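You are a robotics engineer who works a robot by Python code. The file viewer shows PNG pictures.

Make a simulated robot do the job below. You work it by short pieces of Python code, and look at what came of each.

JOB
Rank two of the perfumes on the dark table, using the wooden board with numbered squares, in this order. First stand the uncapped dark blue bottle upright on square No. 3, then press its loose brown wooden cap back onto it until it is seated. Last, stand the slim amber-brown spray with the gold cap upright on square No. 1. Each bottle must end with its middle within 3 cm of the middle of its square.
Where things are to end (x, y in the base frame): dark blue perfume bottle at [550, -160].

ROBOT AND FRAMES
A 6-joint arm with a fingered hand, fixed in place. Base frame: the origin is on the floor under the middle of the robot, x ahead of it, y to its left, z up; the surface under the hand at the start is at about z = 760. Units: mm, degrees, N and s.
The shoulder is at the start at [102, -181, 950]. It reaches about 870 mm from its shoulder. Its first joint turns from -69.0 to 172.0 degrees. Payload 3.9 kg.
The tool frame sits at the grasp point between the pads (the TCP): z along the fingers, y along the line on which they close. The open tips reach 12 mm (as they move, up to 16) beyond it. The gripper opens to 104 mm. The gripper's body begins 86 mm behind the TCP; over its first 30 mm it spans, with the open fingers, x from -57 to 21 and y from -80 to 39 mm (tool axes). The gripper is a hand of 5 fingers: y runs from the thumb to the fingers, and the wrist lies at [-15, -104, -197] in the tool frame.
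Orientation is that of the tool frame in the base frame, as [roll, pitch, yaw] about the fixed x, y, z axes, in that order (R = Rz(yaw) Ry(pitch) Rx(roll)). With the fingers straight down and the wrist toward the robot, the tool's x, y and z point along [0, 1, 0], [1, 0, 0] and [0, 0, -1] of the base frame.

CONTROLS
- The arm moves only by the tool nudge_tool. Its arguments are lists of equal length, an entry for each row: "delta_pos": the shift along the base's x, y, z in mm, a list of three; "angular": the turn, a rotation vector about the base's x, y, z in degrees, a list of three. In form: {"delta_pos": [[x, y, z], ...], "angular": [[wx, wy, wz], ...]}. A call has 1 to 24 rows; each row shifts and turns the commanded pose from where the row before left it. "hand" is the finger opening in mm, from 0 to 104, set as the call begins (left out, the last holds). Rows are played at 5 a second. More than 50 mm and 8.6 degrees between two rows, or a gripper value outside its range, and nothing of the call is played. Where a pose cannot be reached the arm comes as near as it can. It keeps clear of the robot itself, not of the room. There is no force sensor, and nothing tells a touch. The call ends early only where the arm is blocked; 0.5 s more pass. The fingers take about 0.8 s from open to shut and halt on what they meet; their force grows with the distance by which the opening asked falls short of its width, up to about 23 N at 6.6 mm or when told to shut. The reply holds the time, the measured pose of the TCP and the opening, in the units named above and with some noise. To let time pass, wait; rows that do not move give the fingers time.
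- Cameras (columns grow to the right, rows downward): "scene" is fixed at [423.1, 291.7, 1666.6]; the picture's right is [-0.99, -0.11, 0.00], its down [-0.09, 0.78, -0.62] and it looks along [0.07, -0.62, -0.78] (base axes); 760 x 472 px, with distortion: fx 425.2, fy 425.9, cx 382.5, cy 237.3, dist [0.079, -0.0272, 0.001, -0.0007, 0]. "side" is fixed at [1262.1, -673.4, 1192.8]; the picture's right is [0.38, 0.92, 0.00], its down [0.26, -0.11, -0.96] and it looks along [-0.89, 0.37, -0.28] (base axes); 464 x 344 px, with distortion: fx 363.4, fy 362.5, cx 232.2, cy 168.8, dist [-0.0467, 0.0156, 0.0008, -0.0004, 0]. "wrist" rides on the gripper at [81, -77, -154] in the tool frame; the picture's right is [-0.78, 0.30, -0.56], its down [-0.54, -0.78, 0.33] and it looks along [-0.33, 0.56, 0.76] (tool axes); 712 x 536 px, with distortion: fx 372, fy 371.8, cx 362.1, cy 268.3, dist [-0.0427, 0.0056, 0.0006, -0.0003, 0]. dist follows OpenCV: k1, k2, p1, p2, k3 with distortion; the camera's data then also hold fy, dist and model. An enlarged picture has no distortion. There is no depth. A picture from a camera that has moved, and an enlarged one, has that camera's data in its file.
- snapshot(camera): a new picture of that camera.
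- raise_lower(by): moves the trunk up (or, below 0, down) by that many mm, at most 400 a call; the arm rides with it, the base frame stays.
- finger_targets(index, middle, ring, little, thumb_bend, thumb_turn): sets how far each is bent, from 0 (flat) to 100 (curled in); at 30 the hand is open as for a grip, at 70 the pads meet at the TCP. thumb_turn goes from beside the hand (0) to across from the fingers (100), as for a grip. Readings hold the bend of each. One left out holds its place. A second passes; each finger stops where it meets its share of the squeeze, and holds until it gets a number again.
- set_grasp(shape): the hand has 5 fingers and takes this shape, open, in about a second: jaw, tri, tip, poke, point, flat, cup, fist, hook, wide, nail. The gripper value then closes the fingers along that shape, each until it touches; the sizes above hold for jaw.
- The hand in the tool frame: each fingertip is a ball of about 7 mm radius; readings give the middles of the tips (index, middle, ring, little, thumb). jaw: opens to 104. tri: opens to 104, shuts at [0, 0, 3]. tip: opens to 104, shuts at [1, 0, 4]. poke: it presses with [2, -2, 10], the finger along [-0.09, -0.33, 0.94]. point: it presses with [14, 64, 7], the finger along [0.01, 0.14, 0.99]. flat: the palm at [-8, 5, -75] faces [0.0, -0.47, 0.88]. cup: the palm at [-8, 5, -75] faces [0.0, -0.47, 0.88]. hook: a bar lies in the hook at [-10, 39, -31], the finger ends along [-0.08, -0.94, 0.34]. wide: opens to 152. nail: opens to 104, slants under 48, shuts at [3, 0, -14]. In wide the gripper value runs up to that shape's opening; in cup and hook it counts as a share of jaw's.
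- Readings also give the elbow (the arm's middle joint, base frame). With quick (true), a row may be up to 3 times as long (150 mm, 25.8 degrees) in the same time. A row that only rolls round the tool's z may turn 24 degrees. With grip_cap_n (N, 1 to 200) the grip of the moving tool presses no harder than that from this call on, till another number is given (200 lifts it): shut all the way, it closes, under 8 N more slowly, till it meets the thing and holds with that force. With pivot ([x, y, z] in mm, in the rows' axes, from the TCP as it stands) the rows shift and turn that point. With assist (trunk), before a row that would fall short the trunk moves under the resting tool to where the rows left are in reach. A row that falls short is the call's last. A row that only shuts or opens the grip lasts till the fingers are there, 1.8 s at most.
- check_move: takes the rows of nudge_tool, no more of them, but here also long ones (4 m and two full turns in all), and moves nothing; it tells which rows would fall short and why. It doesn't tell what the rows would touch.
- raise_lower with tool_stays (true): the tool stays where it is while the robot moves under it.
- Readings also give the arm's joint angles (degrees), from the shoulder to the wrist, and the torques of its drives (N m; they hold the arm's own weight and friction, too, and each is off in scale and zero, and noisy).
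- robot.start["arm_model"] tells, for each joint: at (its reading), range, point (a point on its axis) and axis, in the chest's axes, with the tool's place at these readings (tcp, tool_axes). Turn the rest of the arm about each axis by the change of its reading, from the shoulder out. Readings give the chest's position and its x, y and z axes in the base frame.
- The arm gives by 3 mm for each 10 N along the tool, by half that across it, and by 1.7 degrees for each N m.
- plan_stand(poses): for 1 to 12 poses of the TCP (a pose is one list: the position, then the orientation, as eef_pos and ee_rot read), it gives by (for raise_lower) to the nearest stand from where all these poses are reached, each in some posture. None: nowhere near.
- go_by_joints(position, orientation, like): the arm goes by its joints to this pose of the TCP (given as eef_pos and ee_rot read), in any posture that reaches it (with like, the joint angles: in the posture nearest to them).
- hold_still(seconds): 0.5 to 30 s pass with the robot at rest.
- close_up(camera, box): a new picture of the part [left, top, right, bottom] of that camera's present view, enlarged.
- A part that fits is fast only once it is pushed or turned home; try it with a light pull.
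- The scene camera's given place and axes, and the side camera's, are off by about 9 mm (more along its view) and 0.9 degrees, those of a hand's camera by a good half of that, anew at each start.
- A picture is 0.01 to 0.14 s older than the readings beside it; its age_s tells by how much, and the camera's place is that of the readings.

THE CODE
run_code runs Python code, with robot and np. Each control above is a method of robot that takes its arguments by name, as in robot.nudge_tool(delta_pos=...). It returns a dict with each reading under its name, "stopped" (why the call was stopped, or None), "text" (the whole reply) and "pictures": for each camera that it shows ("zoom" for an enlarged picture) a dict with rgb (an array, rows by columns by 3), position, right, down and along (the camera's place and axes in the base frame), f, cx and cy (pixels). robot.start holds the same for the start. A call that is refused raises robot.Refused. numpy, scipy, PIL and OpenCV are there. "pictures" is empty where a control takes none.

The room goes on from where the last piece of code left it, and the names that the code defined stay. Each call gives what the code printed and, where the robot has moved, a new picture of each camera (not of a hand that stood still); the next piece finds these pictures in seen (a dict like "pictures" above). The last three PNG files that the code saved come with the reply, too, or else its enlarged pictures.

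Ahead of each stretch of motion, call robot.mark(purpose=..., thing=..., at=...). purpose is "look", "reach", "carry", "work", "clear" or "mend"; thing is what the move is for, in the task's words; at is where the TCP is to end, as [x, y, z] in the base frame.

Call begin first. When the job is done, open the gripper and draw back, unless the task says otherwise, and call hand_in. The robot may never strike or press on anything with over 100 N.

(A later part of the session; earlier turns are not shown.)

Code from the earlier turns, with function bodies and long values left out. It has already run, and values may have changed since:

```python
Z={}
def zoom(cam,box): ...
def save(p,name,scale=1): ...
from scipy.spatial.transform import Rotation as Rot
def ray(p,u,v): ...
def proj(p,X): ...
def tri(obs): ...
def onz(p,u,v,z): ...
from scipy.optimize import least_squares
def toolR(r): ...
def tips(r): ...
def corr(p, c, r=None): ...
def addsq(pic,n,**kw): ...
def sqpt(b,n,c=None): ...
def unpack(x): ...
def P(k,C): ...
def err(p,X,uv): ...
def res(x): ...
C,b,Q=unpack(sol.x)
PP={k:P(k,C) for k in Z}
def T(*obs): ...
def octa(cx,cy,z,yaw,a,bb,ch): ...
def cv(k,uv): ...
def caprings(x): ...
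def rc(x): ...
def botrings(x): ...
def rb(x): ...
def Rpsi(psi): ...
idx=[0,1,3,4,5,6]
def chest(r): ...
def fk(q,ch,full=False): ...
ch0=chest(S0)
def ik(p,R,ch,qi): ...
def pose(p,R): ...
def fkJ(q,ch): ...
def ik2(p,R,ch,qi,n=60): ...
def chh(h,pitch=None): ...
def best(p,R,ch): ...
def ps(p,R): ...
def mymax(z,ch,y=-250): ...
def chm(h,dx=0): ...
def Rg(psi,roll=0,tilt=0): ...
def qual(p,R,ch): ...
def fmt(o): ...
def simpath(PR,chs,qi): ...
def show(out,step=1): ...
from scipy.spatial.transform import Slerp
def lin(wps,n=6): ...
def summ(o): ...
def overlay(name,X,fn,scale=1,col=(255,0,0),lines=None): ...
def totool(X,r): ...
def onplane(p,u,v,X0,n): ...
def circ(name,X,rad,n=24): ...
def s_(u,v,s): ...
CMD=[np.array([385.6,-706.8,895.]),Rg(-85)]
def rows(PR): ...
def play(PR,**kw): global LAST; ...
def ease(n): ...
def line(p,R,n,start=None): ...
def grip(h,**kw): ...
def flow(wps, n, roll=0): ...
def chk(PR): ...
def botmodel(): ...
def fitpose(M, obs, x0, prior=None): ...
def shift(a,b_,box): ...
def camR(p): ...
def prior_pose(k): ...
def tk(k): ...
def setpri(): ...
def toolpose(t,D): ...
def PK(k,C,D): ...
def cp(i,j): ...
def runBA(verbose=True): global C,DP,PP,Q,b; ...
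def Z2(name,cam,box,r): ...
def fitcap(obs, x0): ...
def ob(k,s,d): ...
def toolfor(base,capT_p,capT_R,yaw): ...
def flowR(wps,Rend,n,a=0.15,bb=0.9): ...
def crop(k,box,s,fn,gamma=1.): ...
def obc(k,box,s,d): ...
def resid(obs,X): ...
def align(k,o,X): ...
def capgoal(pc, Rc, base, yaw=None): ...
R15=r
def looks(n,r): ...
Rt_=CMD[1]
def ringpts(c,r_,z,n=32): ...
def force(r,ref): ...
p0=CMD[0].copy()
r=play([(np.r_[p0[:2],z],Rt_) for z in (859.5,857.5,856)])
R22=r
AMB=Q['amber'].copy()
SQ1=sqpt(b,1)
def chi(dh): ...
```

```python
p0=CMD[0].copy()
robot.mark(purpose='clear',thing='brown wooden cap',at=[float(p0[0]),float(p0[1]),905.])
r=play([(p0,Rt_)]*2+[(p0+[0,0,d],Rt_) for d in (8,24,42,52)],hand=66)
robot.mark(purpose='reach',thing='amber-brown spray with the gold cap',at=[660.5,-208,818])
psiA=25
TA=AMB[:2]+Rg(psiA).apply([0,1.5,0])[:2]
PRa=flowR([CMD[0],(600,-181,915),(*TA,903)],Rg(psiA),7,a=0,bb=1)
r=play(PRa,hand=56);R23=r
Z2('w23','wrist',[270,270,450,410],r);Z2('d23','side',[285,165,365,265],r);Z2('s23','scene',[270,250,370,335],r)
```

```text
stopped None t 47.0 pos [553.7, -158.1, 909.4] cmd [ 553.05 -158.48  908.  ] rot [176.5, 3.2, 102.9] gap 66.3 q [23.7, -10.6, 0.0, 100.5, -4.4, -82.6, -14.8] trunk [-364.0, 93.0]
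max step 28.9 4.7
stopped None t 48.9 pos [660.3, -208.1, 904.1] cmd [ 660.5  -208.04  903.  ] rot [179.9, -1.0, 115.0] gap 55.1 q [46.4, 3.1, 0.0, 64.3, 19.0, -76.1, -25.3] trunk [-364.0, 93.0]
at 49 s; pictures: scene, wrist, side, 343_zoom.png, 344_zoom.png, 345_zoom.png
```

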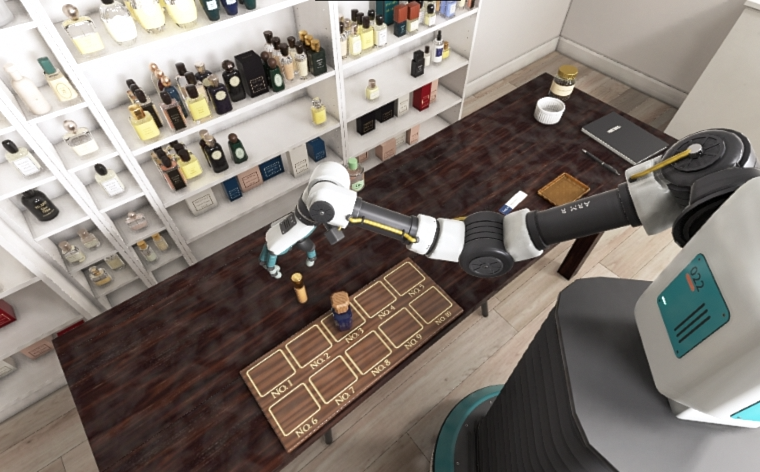

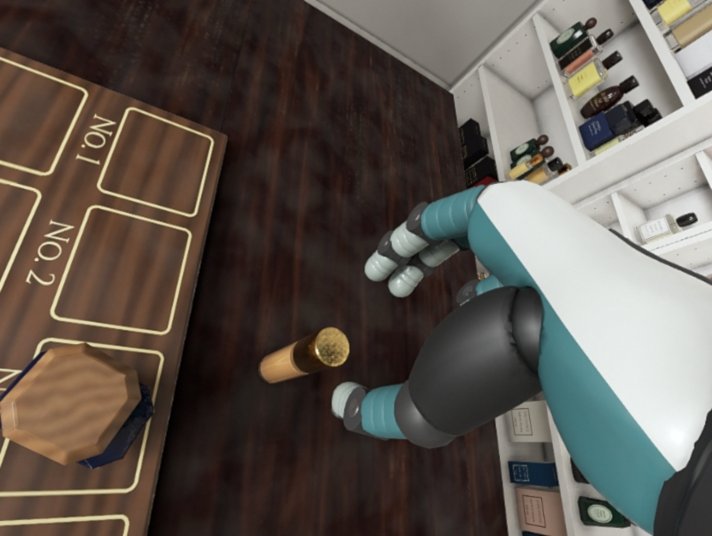

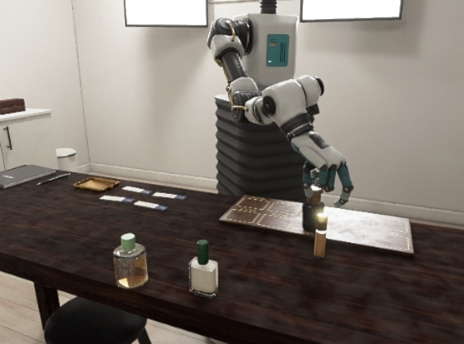

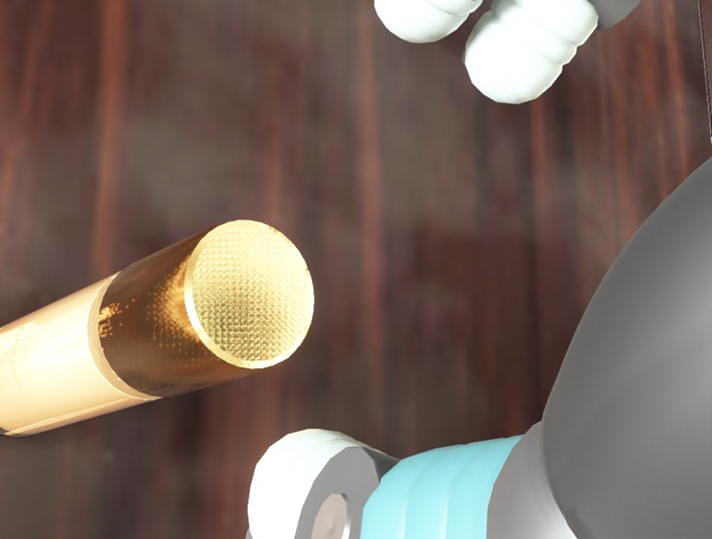

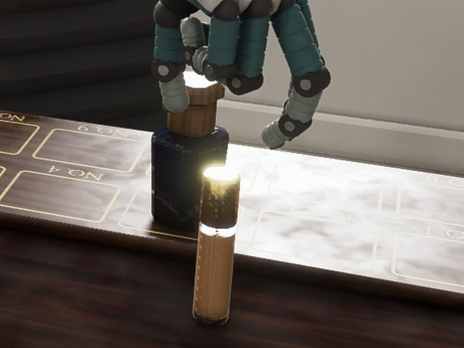

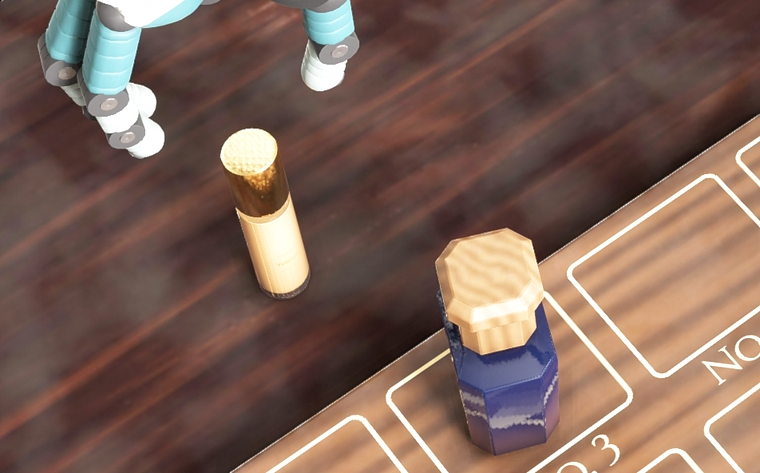

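```python
print('amber by wrist',onz(PP['w23'],251,293,861.2),AMB)
p,R=toolpose(R23['time_s'],DP);print(p,Rot.from_matrix(R).as_euler('xyz',degrees=True))
print('amber top in tool',(AMB-p)@R)
r=robot.raise_lower(by=-45);R24=r;LAST=r;print(r['text'])
Z2('w24','wrist',[270,270,450,410],r);Z2('d24','side',[285,165,365,265],r);Z2('s24','scene',[260,245,340,315],r)
p,R=toolpose(R24['time_s'],DP);print(p,Rot.from_matrix(R).as_euler('xyz',degrees=True),(AMB-p)@R)
print(proj(PP['w24'],AMB))
```

```text
amber by wrist [ 659.02 -207.83  861.2 ] [ 659.14 -208.67  861.19]
[ 660.05 -207.52  904.06] [179.89  -1.03 115.  ]
amber top in tool [-1.43 -1.4  42.85]
time_s: 50.1
eef_pos: [659.3, -207.4, 859.8]
ee_rot: [179.9, -0.5, 114.9]
finger_gap: 55.1
shape: tri
bend: [48.0, 48.0, 95.0, 96.0, 50.0, 100.0]
fingertips: [[7.5, 34.5, 4.5], [-9.4, 35.0, 4.2], [-25.2, -6.8, -54.5], [-35.7, -7.5, -62.3], [0.3, -35.9, 2.9]]
joint angles: [46.4, 2.9, 0.0, 67.2, 18.4, -77.4, -24.7]
joint torques: [18.04, 0.66, -0.2, 6.99, -0.31, 0.71, -0.04]
elbow: [271.9, -196.5, 995.7]
trunk travel left (down, up): [-319.0, 138.0]
chest position: [-15.5, -2.8, 1215.3]
chest axes: [[0.9986, 0.0001, -0.0523], [0.0, 1.0, 0.002], [0.0523, -0.002, 0.9986]]
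[ 659.42 -207.27  859.56] [179.99  -0.56 114.91] [-1.13 -0.85 -1.64]
[[424.92 234.53]]
at 50 s; pictures: scene, wrist, side, 348_zoom.png, 349_zoom.png, 350_zoom.png
```

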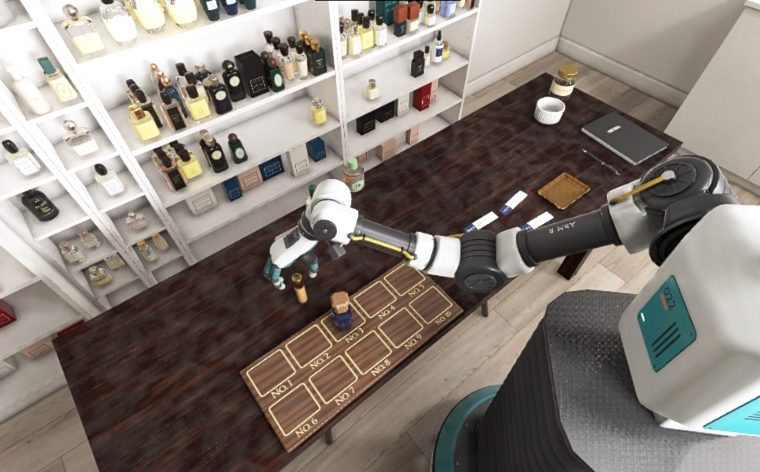

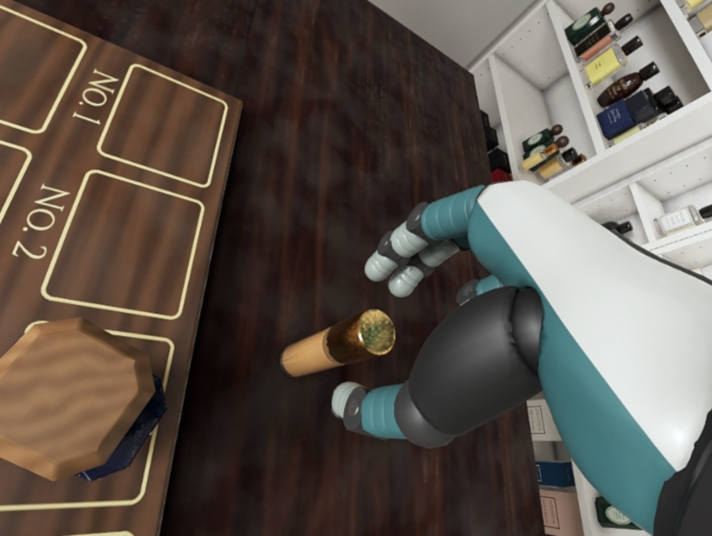

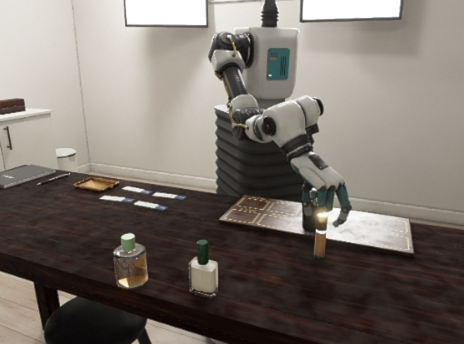

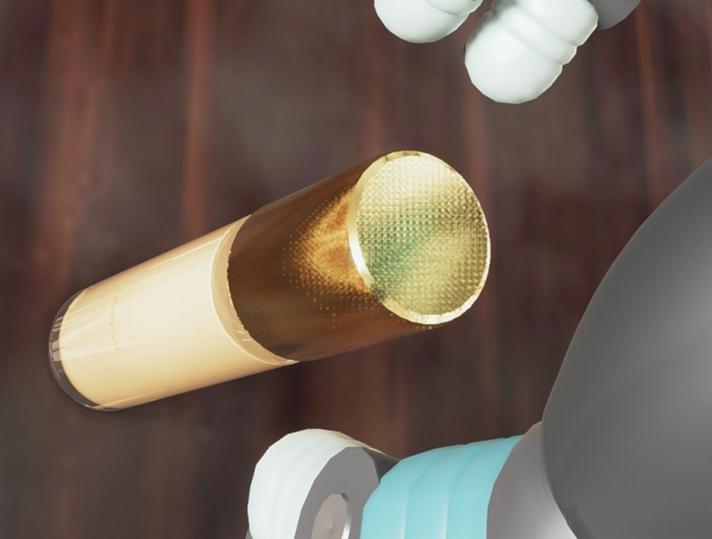

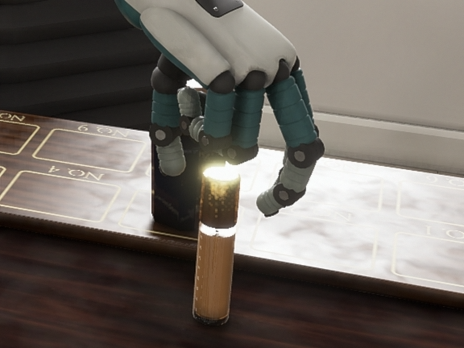

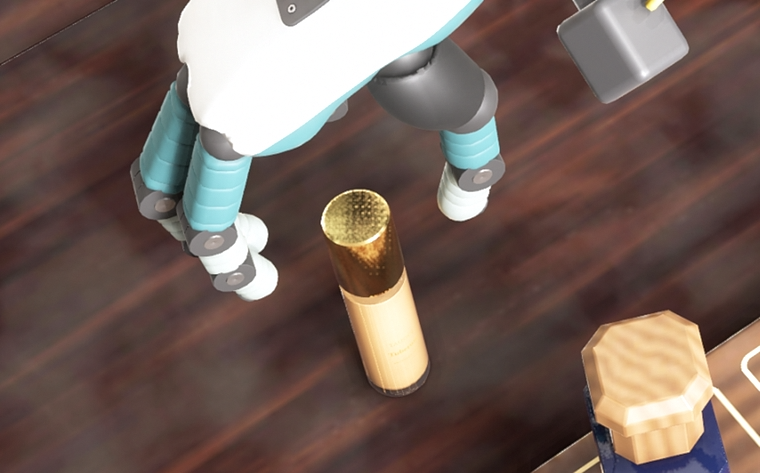

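```python
CMD[0]=p.copy();CMD[1]=Rot.from_matrix(R)
TA=AMB[:2]+[0,.3]-Rg(psiA).apply([-0.2,-0.7,0])[:2];print(TA)
r=play(line([*TA,820.5],Rg(psiA),4),hand=40);R25=r
Z2('w25','wrist',[290,260,470,400],r);Z2('d25','side',[290,190,355,265],r)
p,R=toolpose(R25['time_s'],DP);print(p,(AMB-p)@R,proj(PP['w25'],AMB),r['fingertips'])
```

```text
[ 659.69 -207.89]
stopped None t 51.3 pos [658.9, -208.6, 820.6] cmd [ 659.69 -207.89  820.5 ] rot [-179.7, -0.4, 114.9] gap 41.6 q [45.1, 2.8, 0.0, 62.3, 18.5, -71.6, -26.8] trunk [-319.0, 138.0]
[ 659.04 -208.56  820.07] [  0.11  -0.21 -41.12] [[554.72 188.78]] [[7.9, 26.6, 5.2], [-8.9, 27.1, 3.5], [-25.2, -6.8, -54.5], [-35.0, -7.3, -60.9], [0.4, -27.8, 2.1]]
at 51 s; pictures: scene, wrist, side, 353_zoom.png, 354_zoom.png
```

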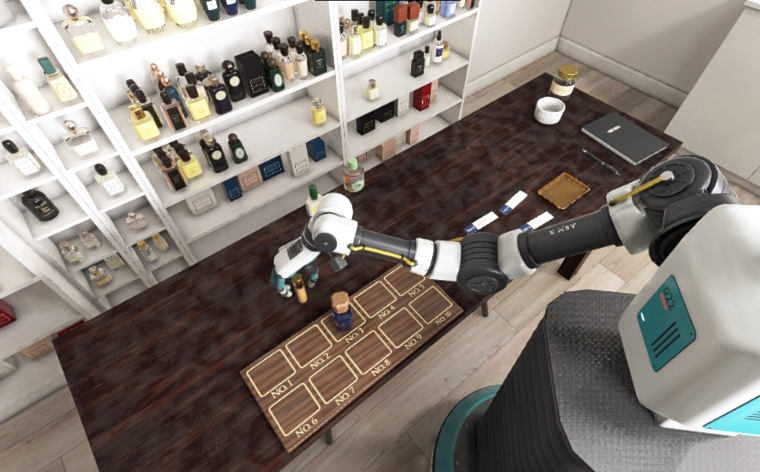

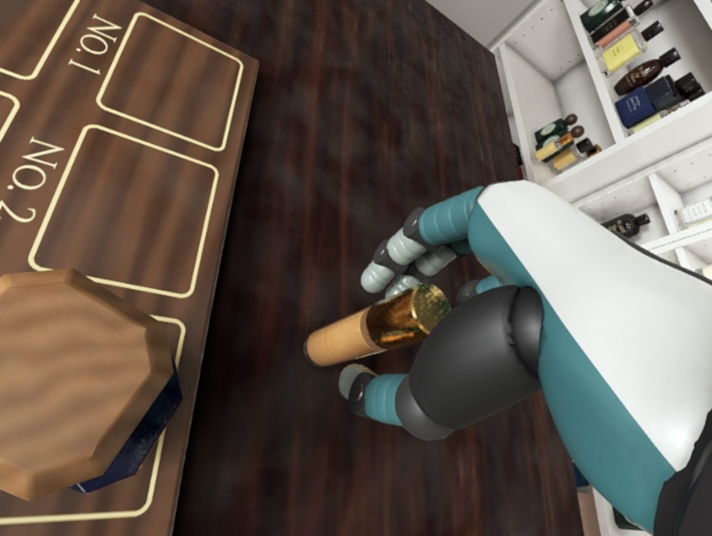

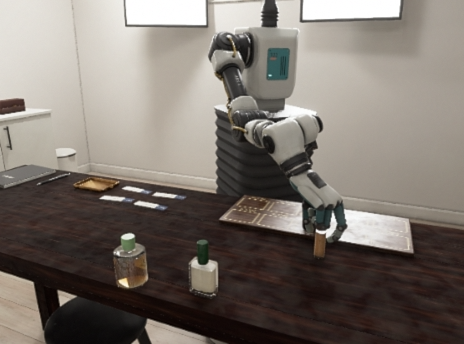

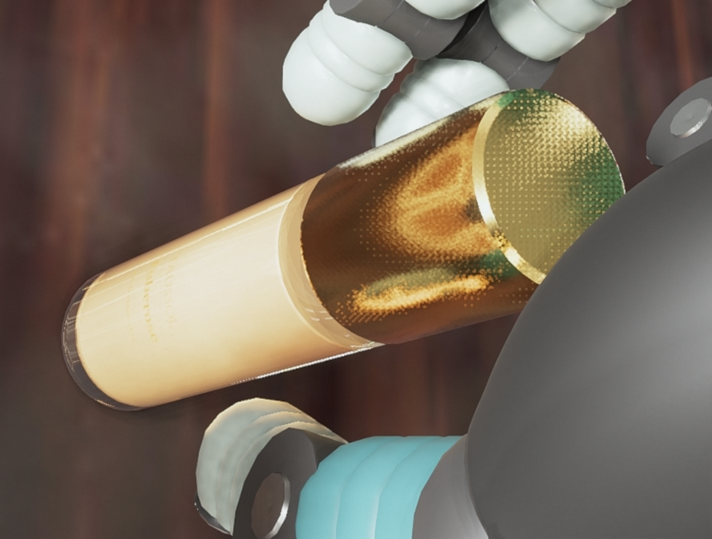

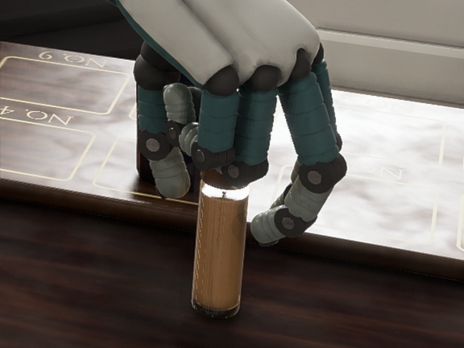

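```python
r=play([(CMD[0],CMD[1])]*2,hand=0,grip_cap_n=7.5);R26=r;print(r['fingertips'],r['bend'])
Z2('w26','wrist',[290,260,470,400],r);Z2('d26','side',[290,190,355,265],r);Z2('s26','scene',[265,255,335,315],r)
```

```text
stopped None t 53.5 pos [658.9, -208.6, 820.8] cmd [ 659.69 -207.89  820.5 ] rot [-179.7, -0.3, 114.9] gap 16.3 q [45.1, 2.8, 0.0, 62.4, 18.5, -71.6, -26.8] trunk [-319.0, 138.0]
[[8.7, 14.0, 3.8], [-9.1, 15.3, 4.0], [-25.4, -6.3, -61.7], [-36.2, -8.6, -67.1], [-0.1, -16.0, 3.4]] [64.0, 64.0, 99.0, 100.0, 63.0, 100.0]
at 53 s; pictures: scene, wrist, side, 357_zoom.png, 358_zoom.png, 359_zoom.png
```

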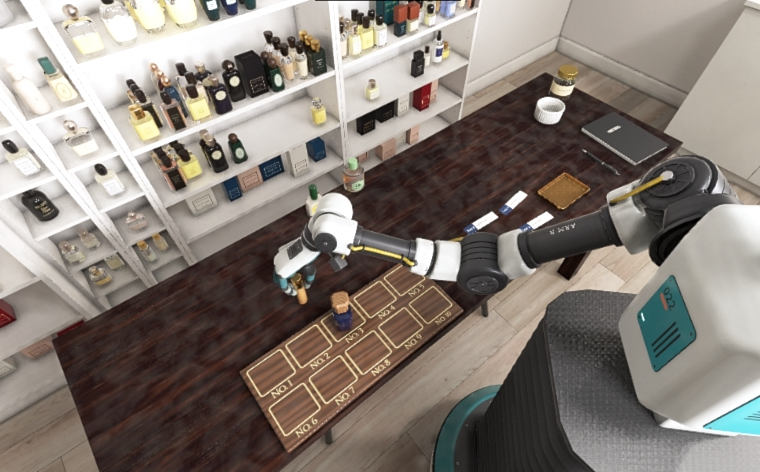

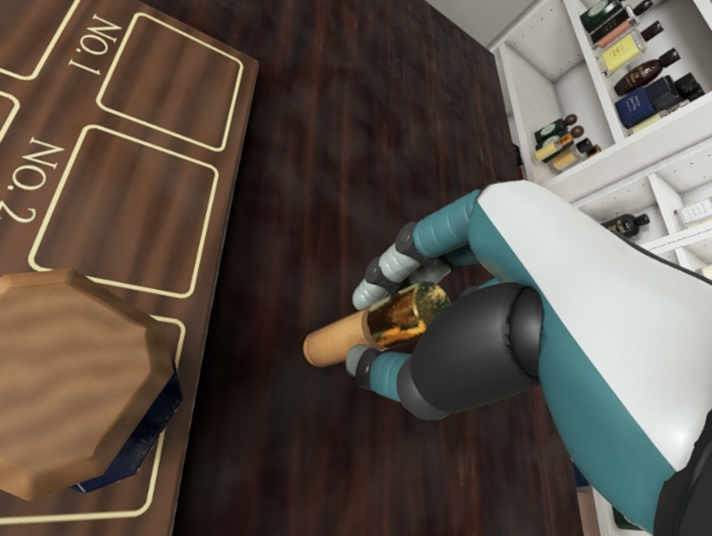

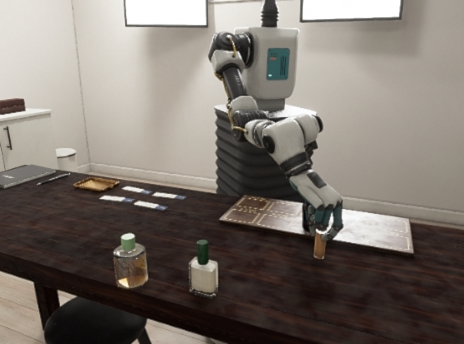

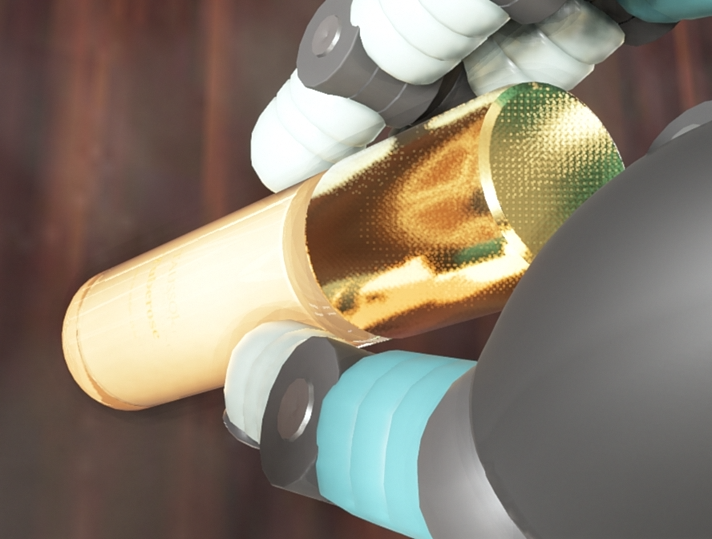

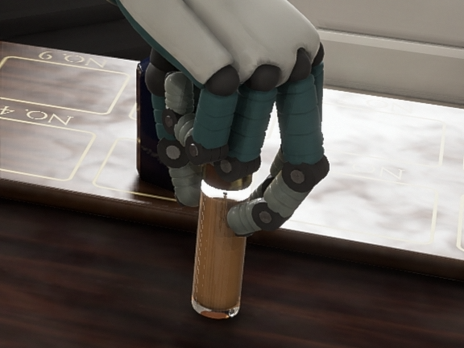

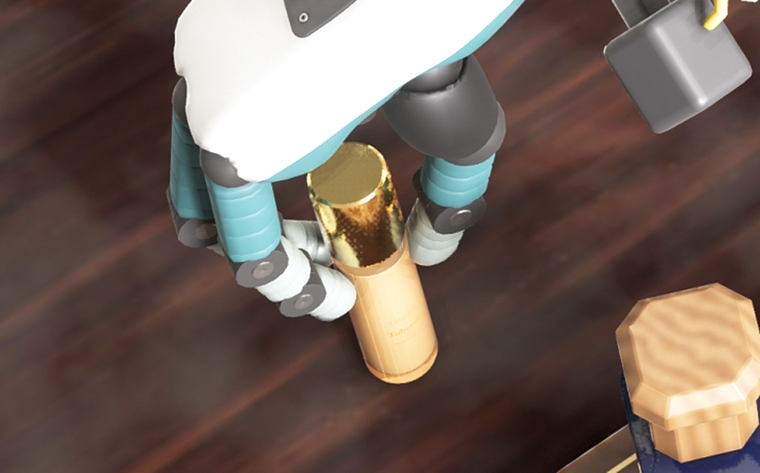

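```python
psiB=28
T1=SQ1[:2]+[.6,.6]
PRm=flow([(*CMD[0],psiA),(660,-205,850,psiA),(666,-165,864,psiA+.5),(679,-60,862,psiB-.5),(*T1,846,psiB)],11)
chk(PRm+[(np.r_[T1,830],Rg(psiB)),(np.r_[T1,905],Rg(psiB))])
robot.mark(purpose='carry',thing='amber-brown spray with the gold cap',at=[float(T1[0]),float(T1[1]),833.])
r=play(PRm);R27=r;print(r['fingertips'],r['joint torques'])
Z2('w27','wrist',[290,260,470,400],r);Z2('d27','side',[350,180,420,260],r);Z2('s27','scene',[228,330,305,402],r)
```

```text
max step 30.3 0.5
every row is in reach
fingertips at the last pose, as now bent (base frame): [[694.0, -9.0, 901.0], [702.0, -24.0, 901.0], [691.0, -49.0, 966.0], [695.0, -59.0, 972.0], [671.0, -31.0, 902.0]]
maxerr 0.0 minsv 62 margin 6 [ 56. -17.  54.   0. -73. -18.]
stopped None t 56.2 pos [686.2, -23.4, 845.1] cmd [683.89 -23.06 846.  ] rot [-179.8, -0.1, 118.3] gap 15.7 q [53.6, -16.2, 0.0, 47.6, 1.1, -64.1, -19.1] trunk [-319.0, 138.0]
[[8.7, 14.0, 3.8], [-8.6, 14.6, 2.8], [-24.1, -4.5, -65.2], [-36.6, -5.7, -69.8], [-0.1, -16.0, 3.4]] [19.94, -3.45, -0.02, 7.22, -0.53, 0.84, 0.03]
at 56 s; pictures: scene, wrist, side, 363_zoom.png, 364_zoom.png, 365_zoom.png
```

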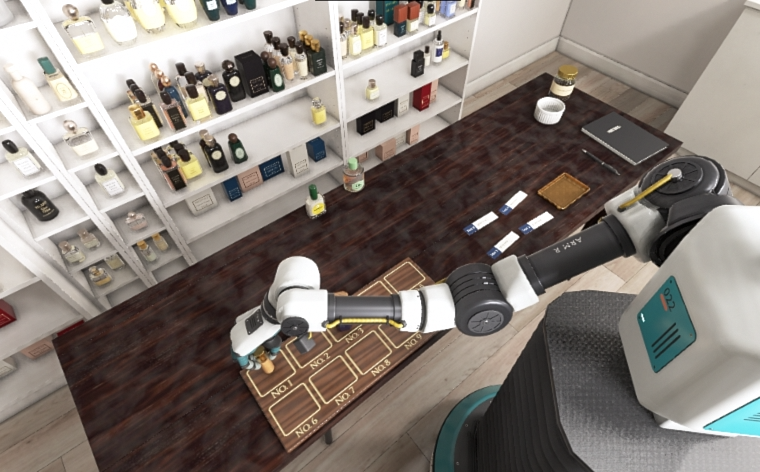

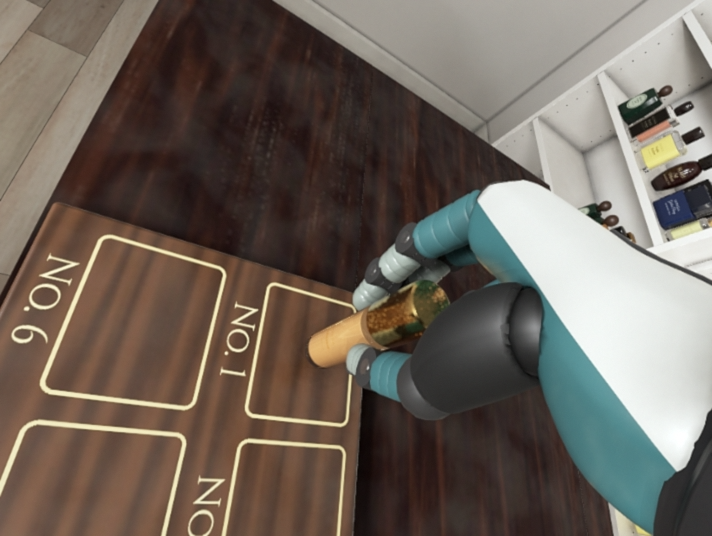

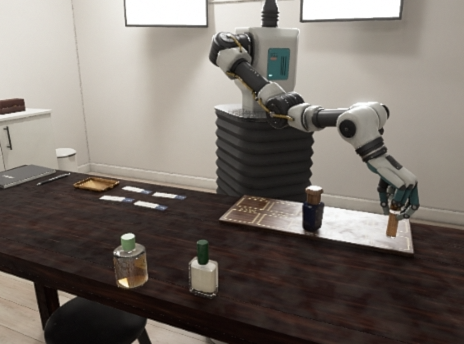

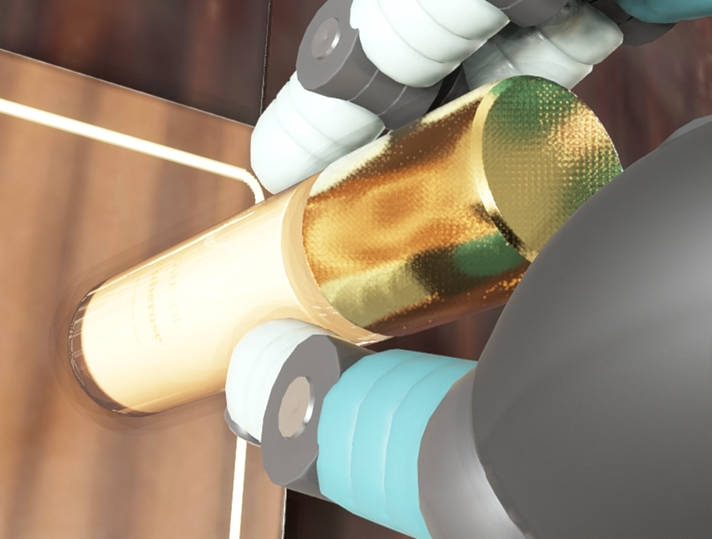

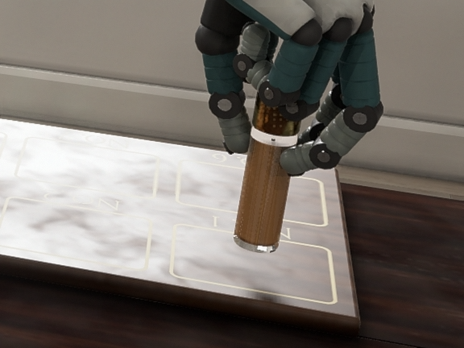

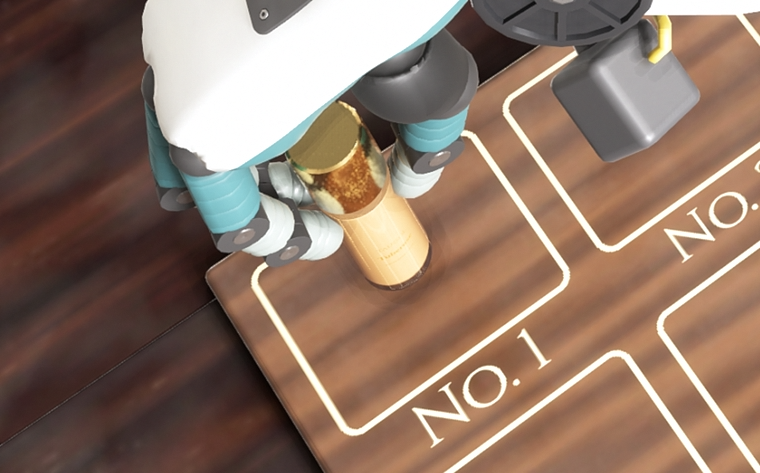

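```python
def cylfit(obs,x0):
    # obs: (pic, height along axis, radius, [(u,v)...]) outline points on circles
    def f(x):
        R=Rot.from_rotvec(np.radians([x[3],x[4],0]));o=[]
        for k,h,rad,l in obs:
            X=R.apply(ringpts([0,0],rad,h,360))+x[:3];pr=proj(PP[k],X);dep=(X.mean(0)-PP[k]['position'])@PP[k]['along']
            for uv in l:
                d=pr-uv;j=np.argmin((d**2).sum(1));t=pr[(j+1)%360]-pr[j-1];n=np.array([-t[1],t[0]])/np.linalg.norm(t)
                o.append(d[j]@n*dep/PP[k]['f'])
        return np.array(o)
    s=least_squares(f,np.array(x0,float),diff_step=1e-4);x=s.x
    print(x,'rms %.2f'%np.sqrt(np.mean(s.fun**2)),'axis deg',Rot.from_rotvec(np.radians([x[3],x[4],0])).apply([0,0,57.3])[:2]);return x
o25=[('w25',0.8,12,[(62,340),(75,385),(120,410),(80,290)]),('w25',101.2,11.2,[(485,140),(490,200),(530,262),(540,90),(600,135)]),('w25',68,12.1,[(302,230),(320,290),(360,335)]),('d25',0.5,12,[(216,319),(196,311),(238,312)])]
xa=cylfit(o25,[659,-208.7,760,0.1,0.1])
o27=[('w27',0.8,12,[(69,345),(82,390),(127,416),(86,295)]),('w27',101.2,11.2,[(483,130),(488,190),(526,254),(535,76),(597,122)]),('w27',68,12.1,[(303,225),(322,287),(362,332)]),('d27',0.5,12,[(256,252),(237,244),(276,249)]),
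 ('s27',0.8,12,[(395,290),(422,277),(432,252)]),('s27',101.2,11.2,[(320,170),(357,140),(345,161),(297,160),(346,106)])]
xb=cylfit(o27,[685,-23,785,0.1,0.1])
Rb=Rot.from_rotvec(np.radians([xb[3],xb[4],0]))
L=[Rb.apply(ringpts([0,0],12,h))+xb[:3] for h in (0.5,68,101.2)]
overlay('d27',np.array([sqpt(b,1,c) for c in 'LTRB']),'a.png',2.2,lines=L);overlay('s27',np.array([sqpt(b,1,c) for c in 'LTRB']),'b.png',1.3,lines=L)
print(toolpose(R27['time_s'],DP)[0],SQ1)
```

```text
[ 659.59 -209.03  760.15    0.04    0.47] rms 0.48 axis deg [ 0.47 -0.04]
[686.23 -25.53 785.48  -1.57   0.07] rms 0.61 axis deg [0.07 1.57]
[685.42 -23.37 844.21] [683.29 -23.66 772.62]
at 56 s; pictures: a.png, b.png
```

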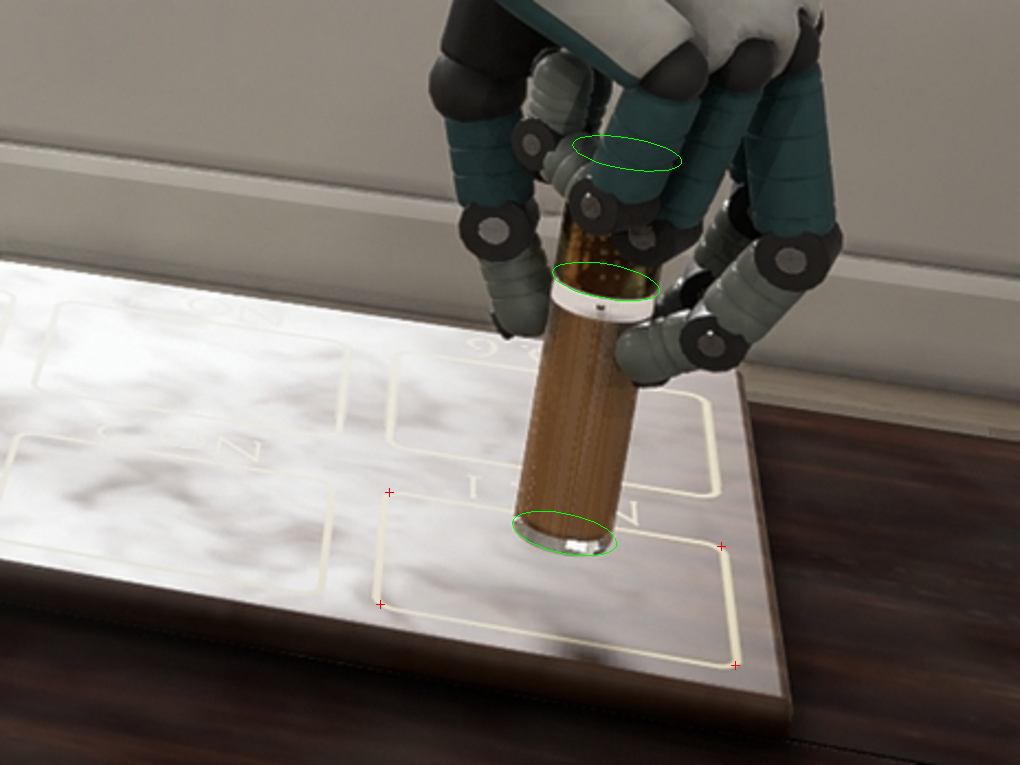

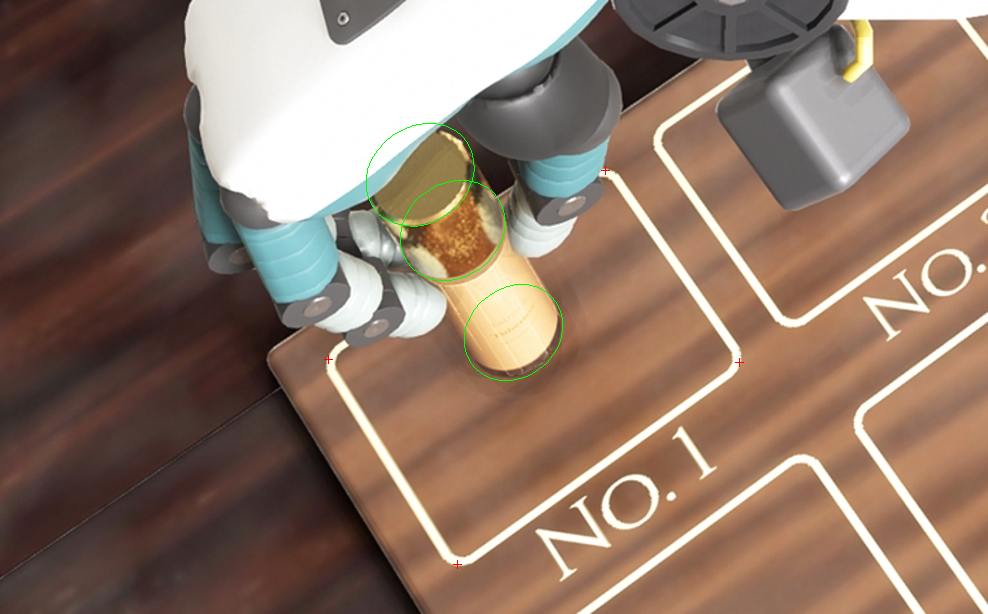

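```python
Rn=Rot.from_rotvec(np.radians([1.6,0,0]))*CMD[1]
r=play(line(CMD[0]+[-2.3,0,-13.6],Rn,4));R28=r;print(R27['joint torques'],r['joint torques'],force(r,R27))
Z2('w28','wrist',[290,260,470,400],r);Z2('d28','side',[350,180,420,260],r);Z2('s28','scene',[228,330,305,402],r)
print(shift(Z['d27']['rgb'],Z['d28']['rgb'],(232,160,285,255)),shift(Z['w27']['rgb'],Z['w28']['rgb'],(280,150,420,320)))
L=[ringpts([683.9,-23.9],12,772.6+h) for h in (0.5,68)]
overlay('d28',None,'a.png',2.2,lines=L);save(Z['s28'],'b.png');save(Z['w28'],'c.png')
```

```text
stopped None t 57.3 pos [681.9, -23.8, 832.6] cmd [681.59 -23.06 832.4 ] rot [179.5, -1.7, 118.3] gap 15.8 q [52.3, -15.5, 0.0, 47.9, 3.4, -63.0, -19.6] trunk [-319.0, 138.0]
[19.94, -3.45, -0.02, 7.22, -0.53, 0.84, 0.03] [18.46, -4.11, -0.07, 7.26, -0.65, 0.67, 0.03] [ 1.48 -0.6   0.74]
(-8, 18, 0.9) (0, 0, 0.94)
at 57 s; pictures: scene, wrist, side, a.png, b.png, c.png
```

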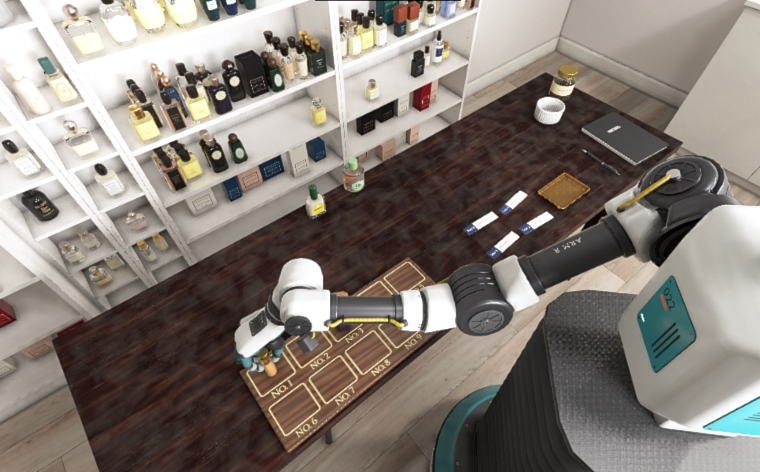

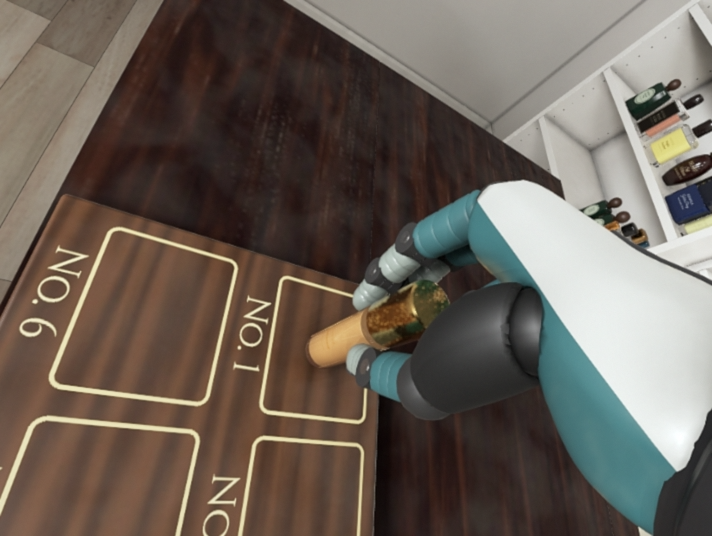

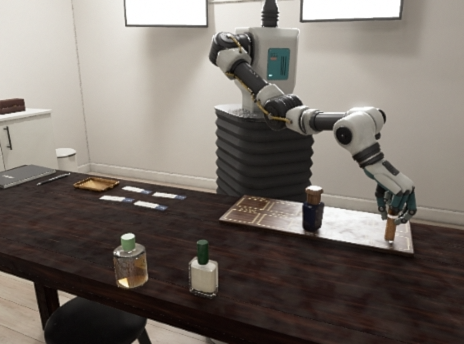

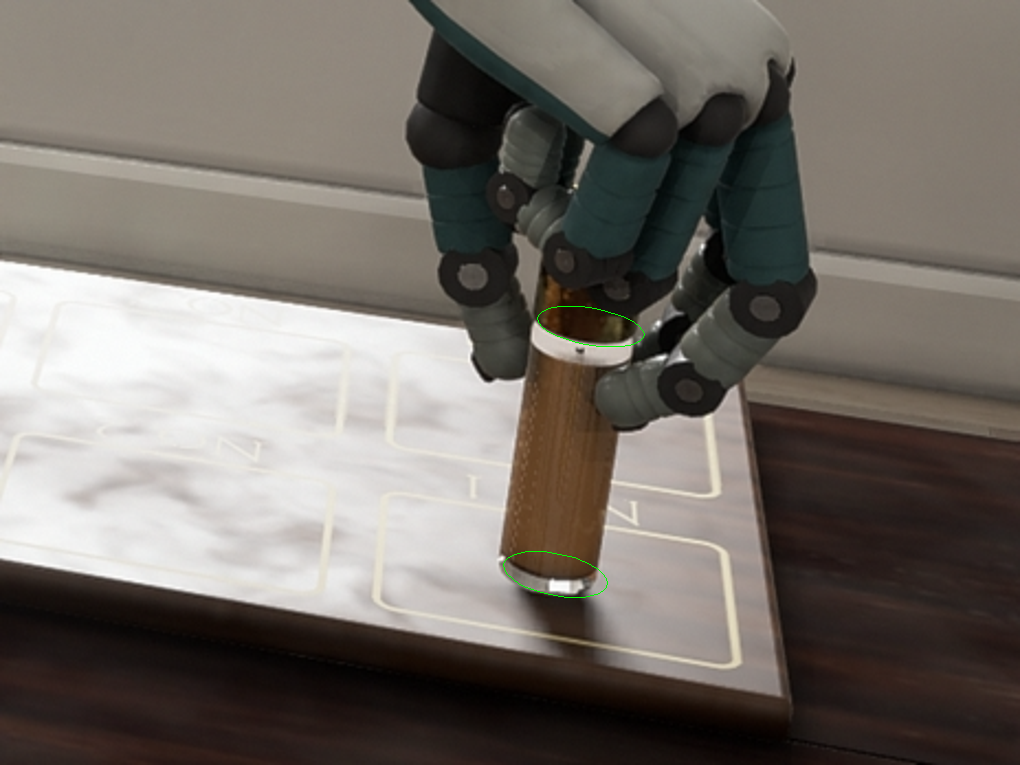

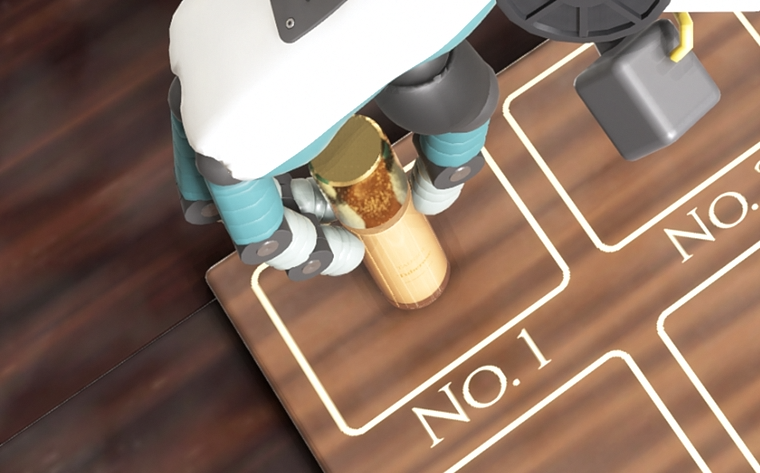

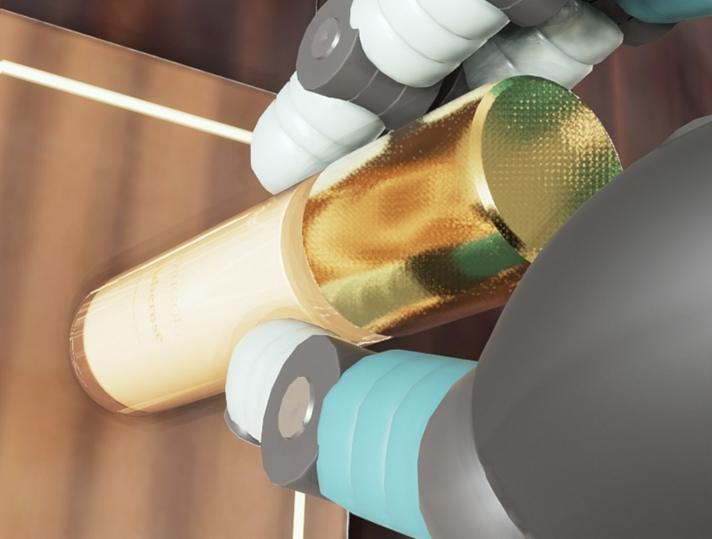

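```python
robot.mark(purpose='clear',thing='amber-brown spray with the gold cap',at=[655.,-55.,975.])
r=grip(56);R29=r
Z2('w29','wrist',[290,260,470,400],r);Z2('d29','side',[350,180,420,260],r)
p0=CMD[0].copy()
PRb=flowR([p0,p0+[0,0,45],p0+[-2,-2,85],(655,-55,975)],Rg(22),8,a=.45,bb=1)
chk(PRb)
for p,R in PRb:print(p)
```

```text
stopped None t 58.9 pos [680.3, -23.7, 831.4] cmd [681.59 -23.06 832.4 ] rot [179.6, -1.7, 118.3] gap 56.1 q [52.4, -15.5, 0.0, 47.7, 3.4, -62.9, -19.6] trunk [-319.0, 138.0]
max step 30.5 2.8
every row is in reach
fingertips at the last pose, as now bent (base frame): [[685.0, -34.0, 971.0], [692.0, -51.0, 971.0], [659.0, -82.0, 1031.0], [662.0, -92.0, 1037.0], [622.0, -69.0, 972.0]]
maxerr 0.0 minsv 69 margin 6 [ 53. -17.  73.  -3. -88. -13.]
[681.59 -23.06 839.48]
[681.59 -23.06 856.65]
[681.52 -23.13 883.97]
[679.85 -24.79 914.35]
[674.01 -31.65 941.33]
[664.31 -43.54 961.26]
[657.18 -52.31 972.05]
[655. -55. 975.]
at 59 s; pictures: scene, wrist, side, 373_zoom.png, 374_zoom.png
```

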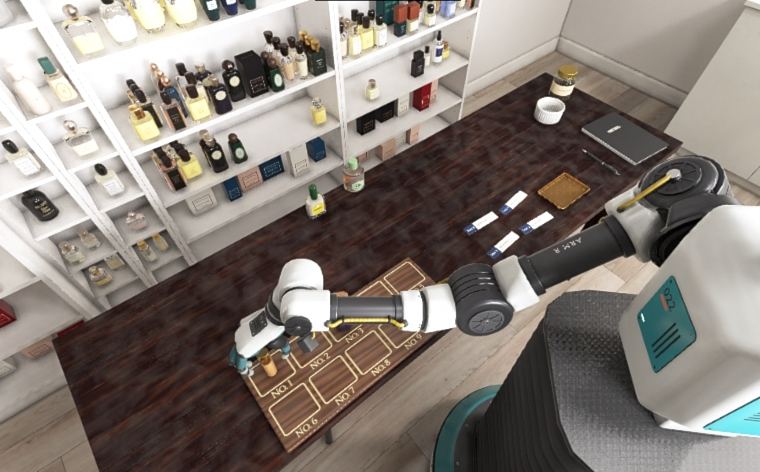

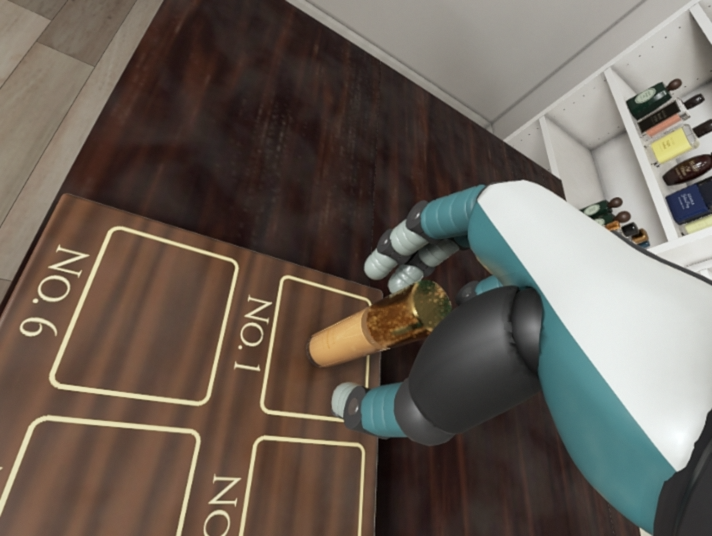

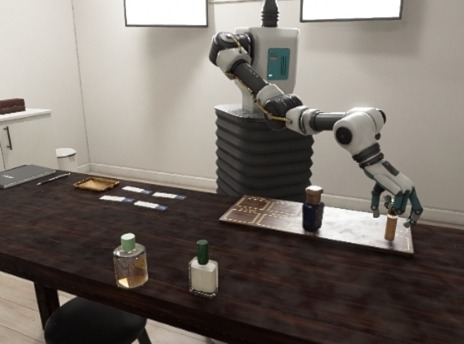

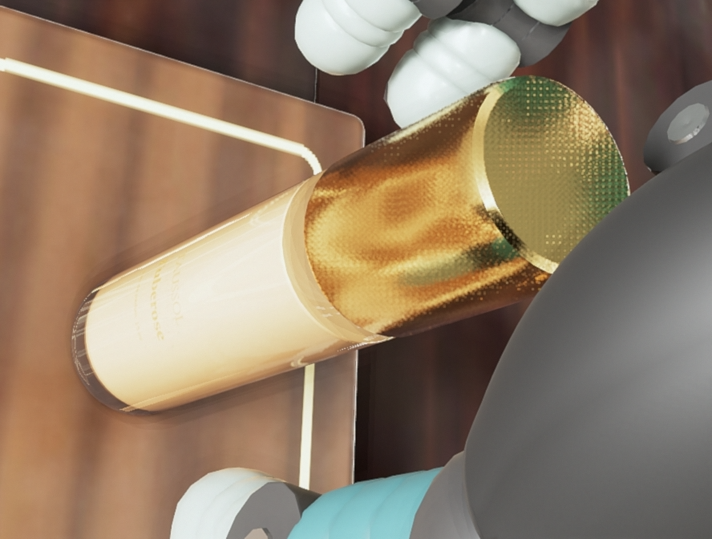

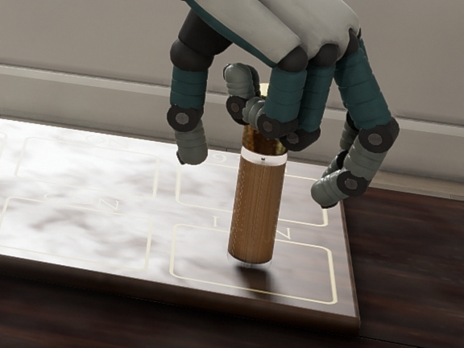

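```python
r=play(PRb,hand=90);R30=r
Z2('d30','side',[290,170,420,260],r);Z2('s30','scene',[235,280,385,410],r);Z2('d30c','side',[290,170,340,220],r)
```

```text
stopped None t 61.0 pos [656.1, -56.1, 974.2] cmd [655. -55. 975.] rot [-179.9, -0.5, 112.4] gap 89.4 q [53.3, -17.1, 0.0, 73.1, -3.0, -88.3, -13.3] trunk [-319.0, 138.0]
at 61 s; pictures: scene, wrist, side, 378_zoom.png, 379_zoom.png, 380_zoom.png
```

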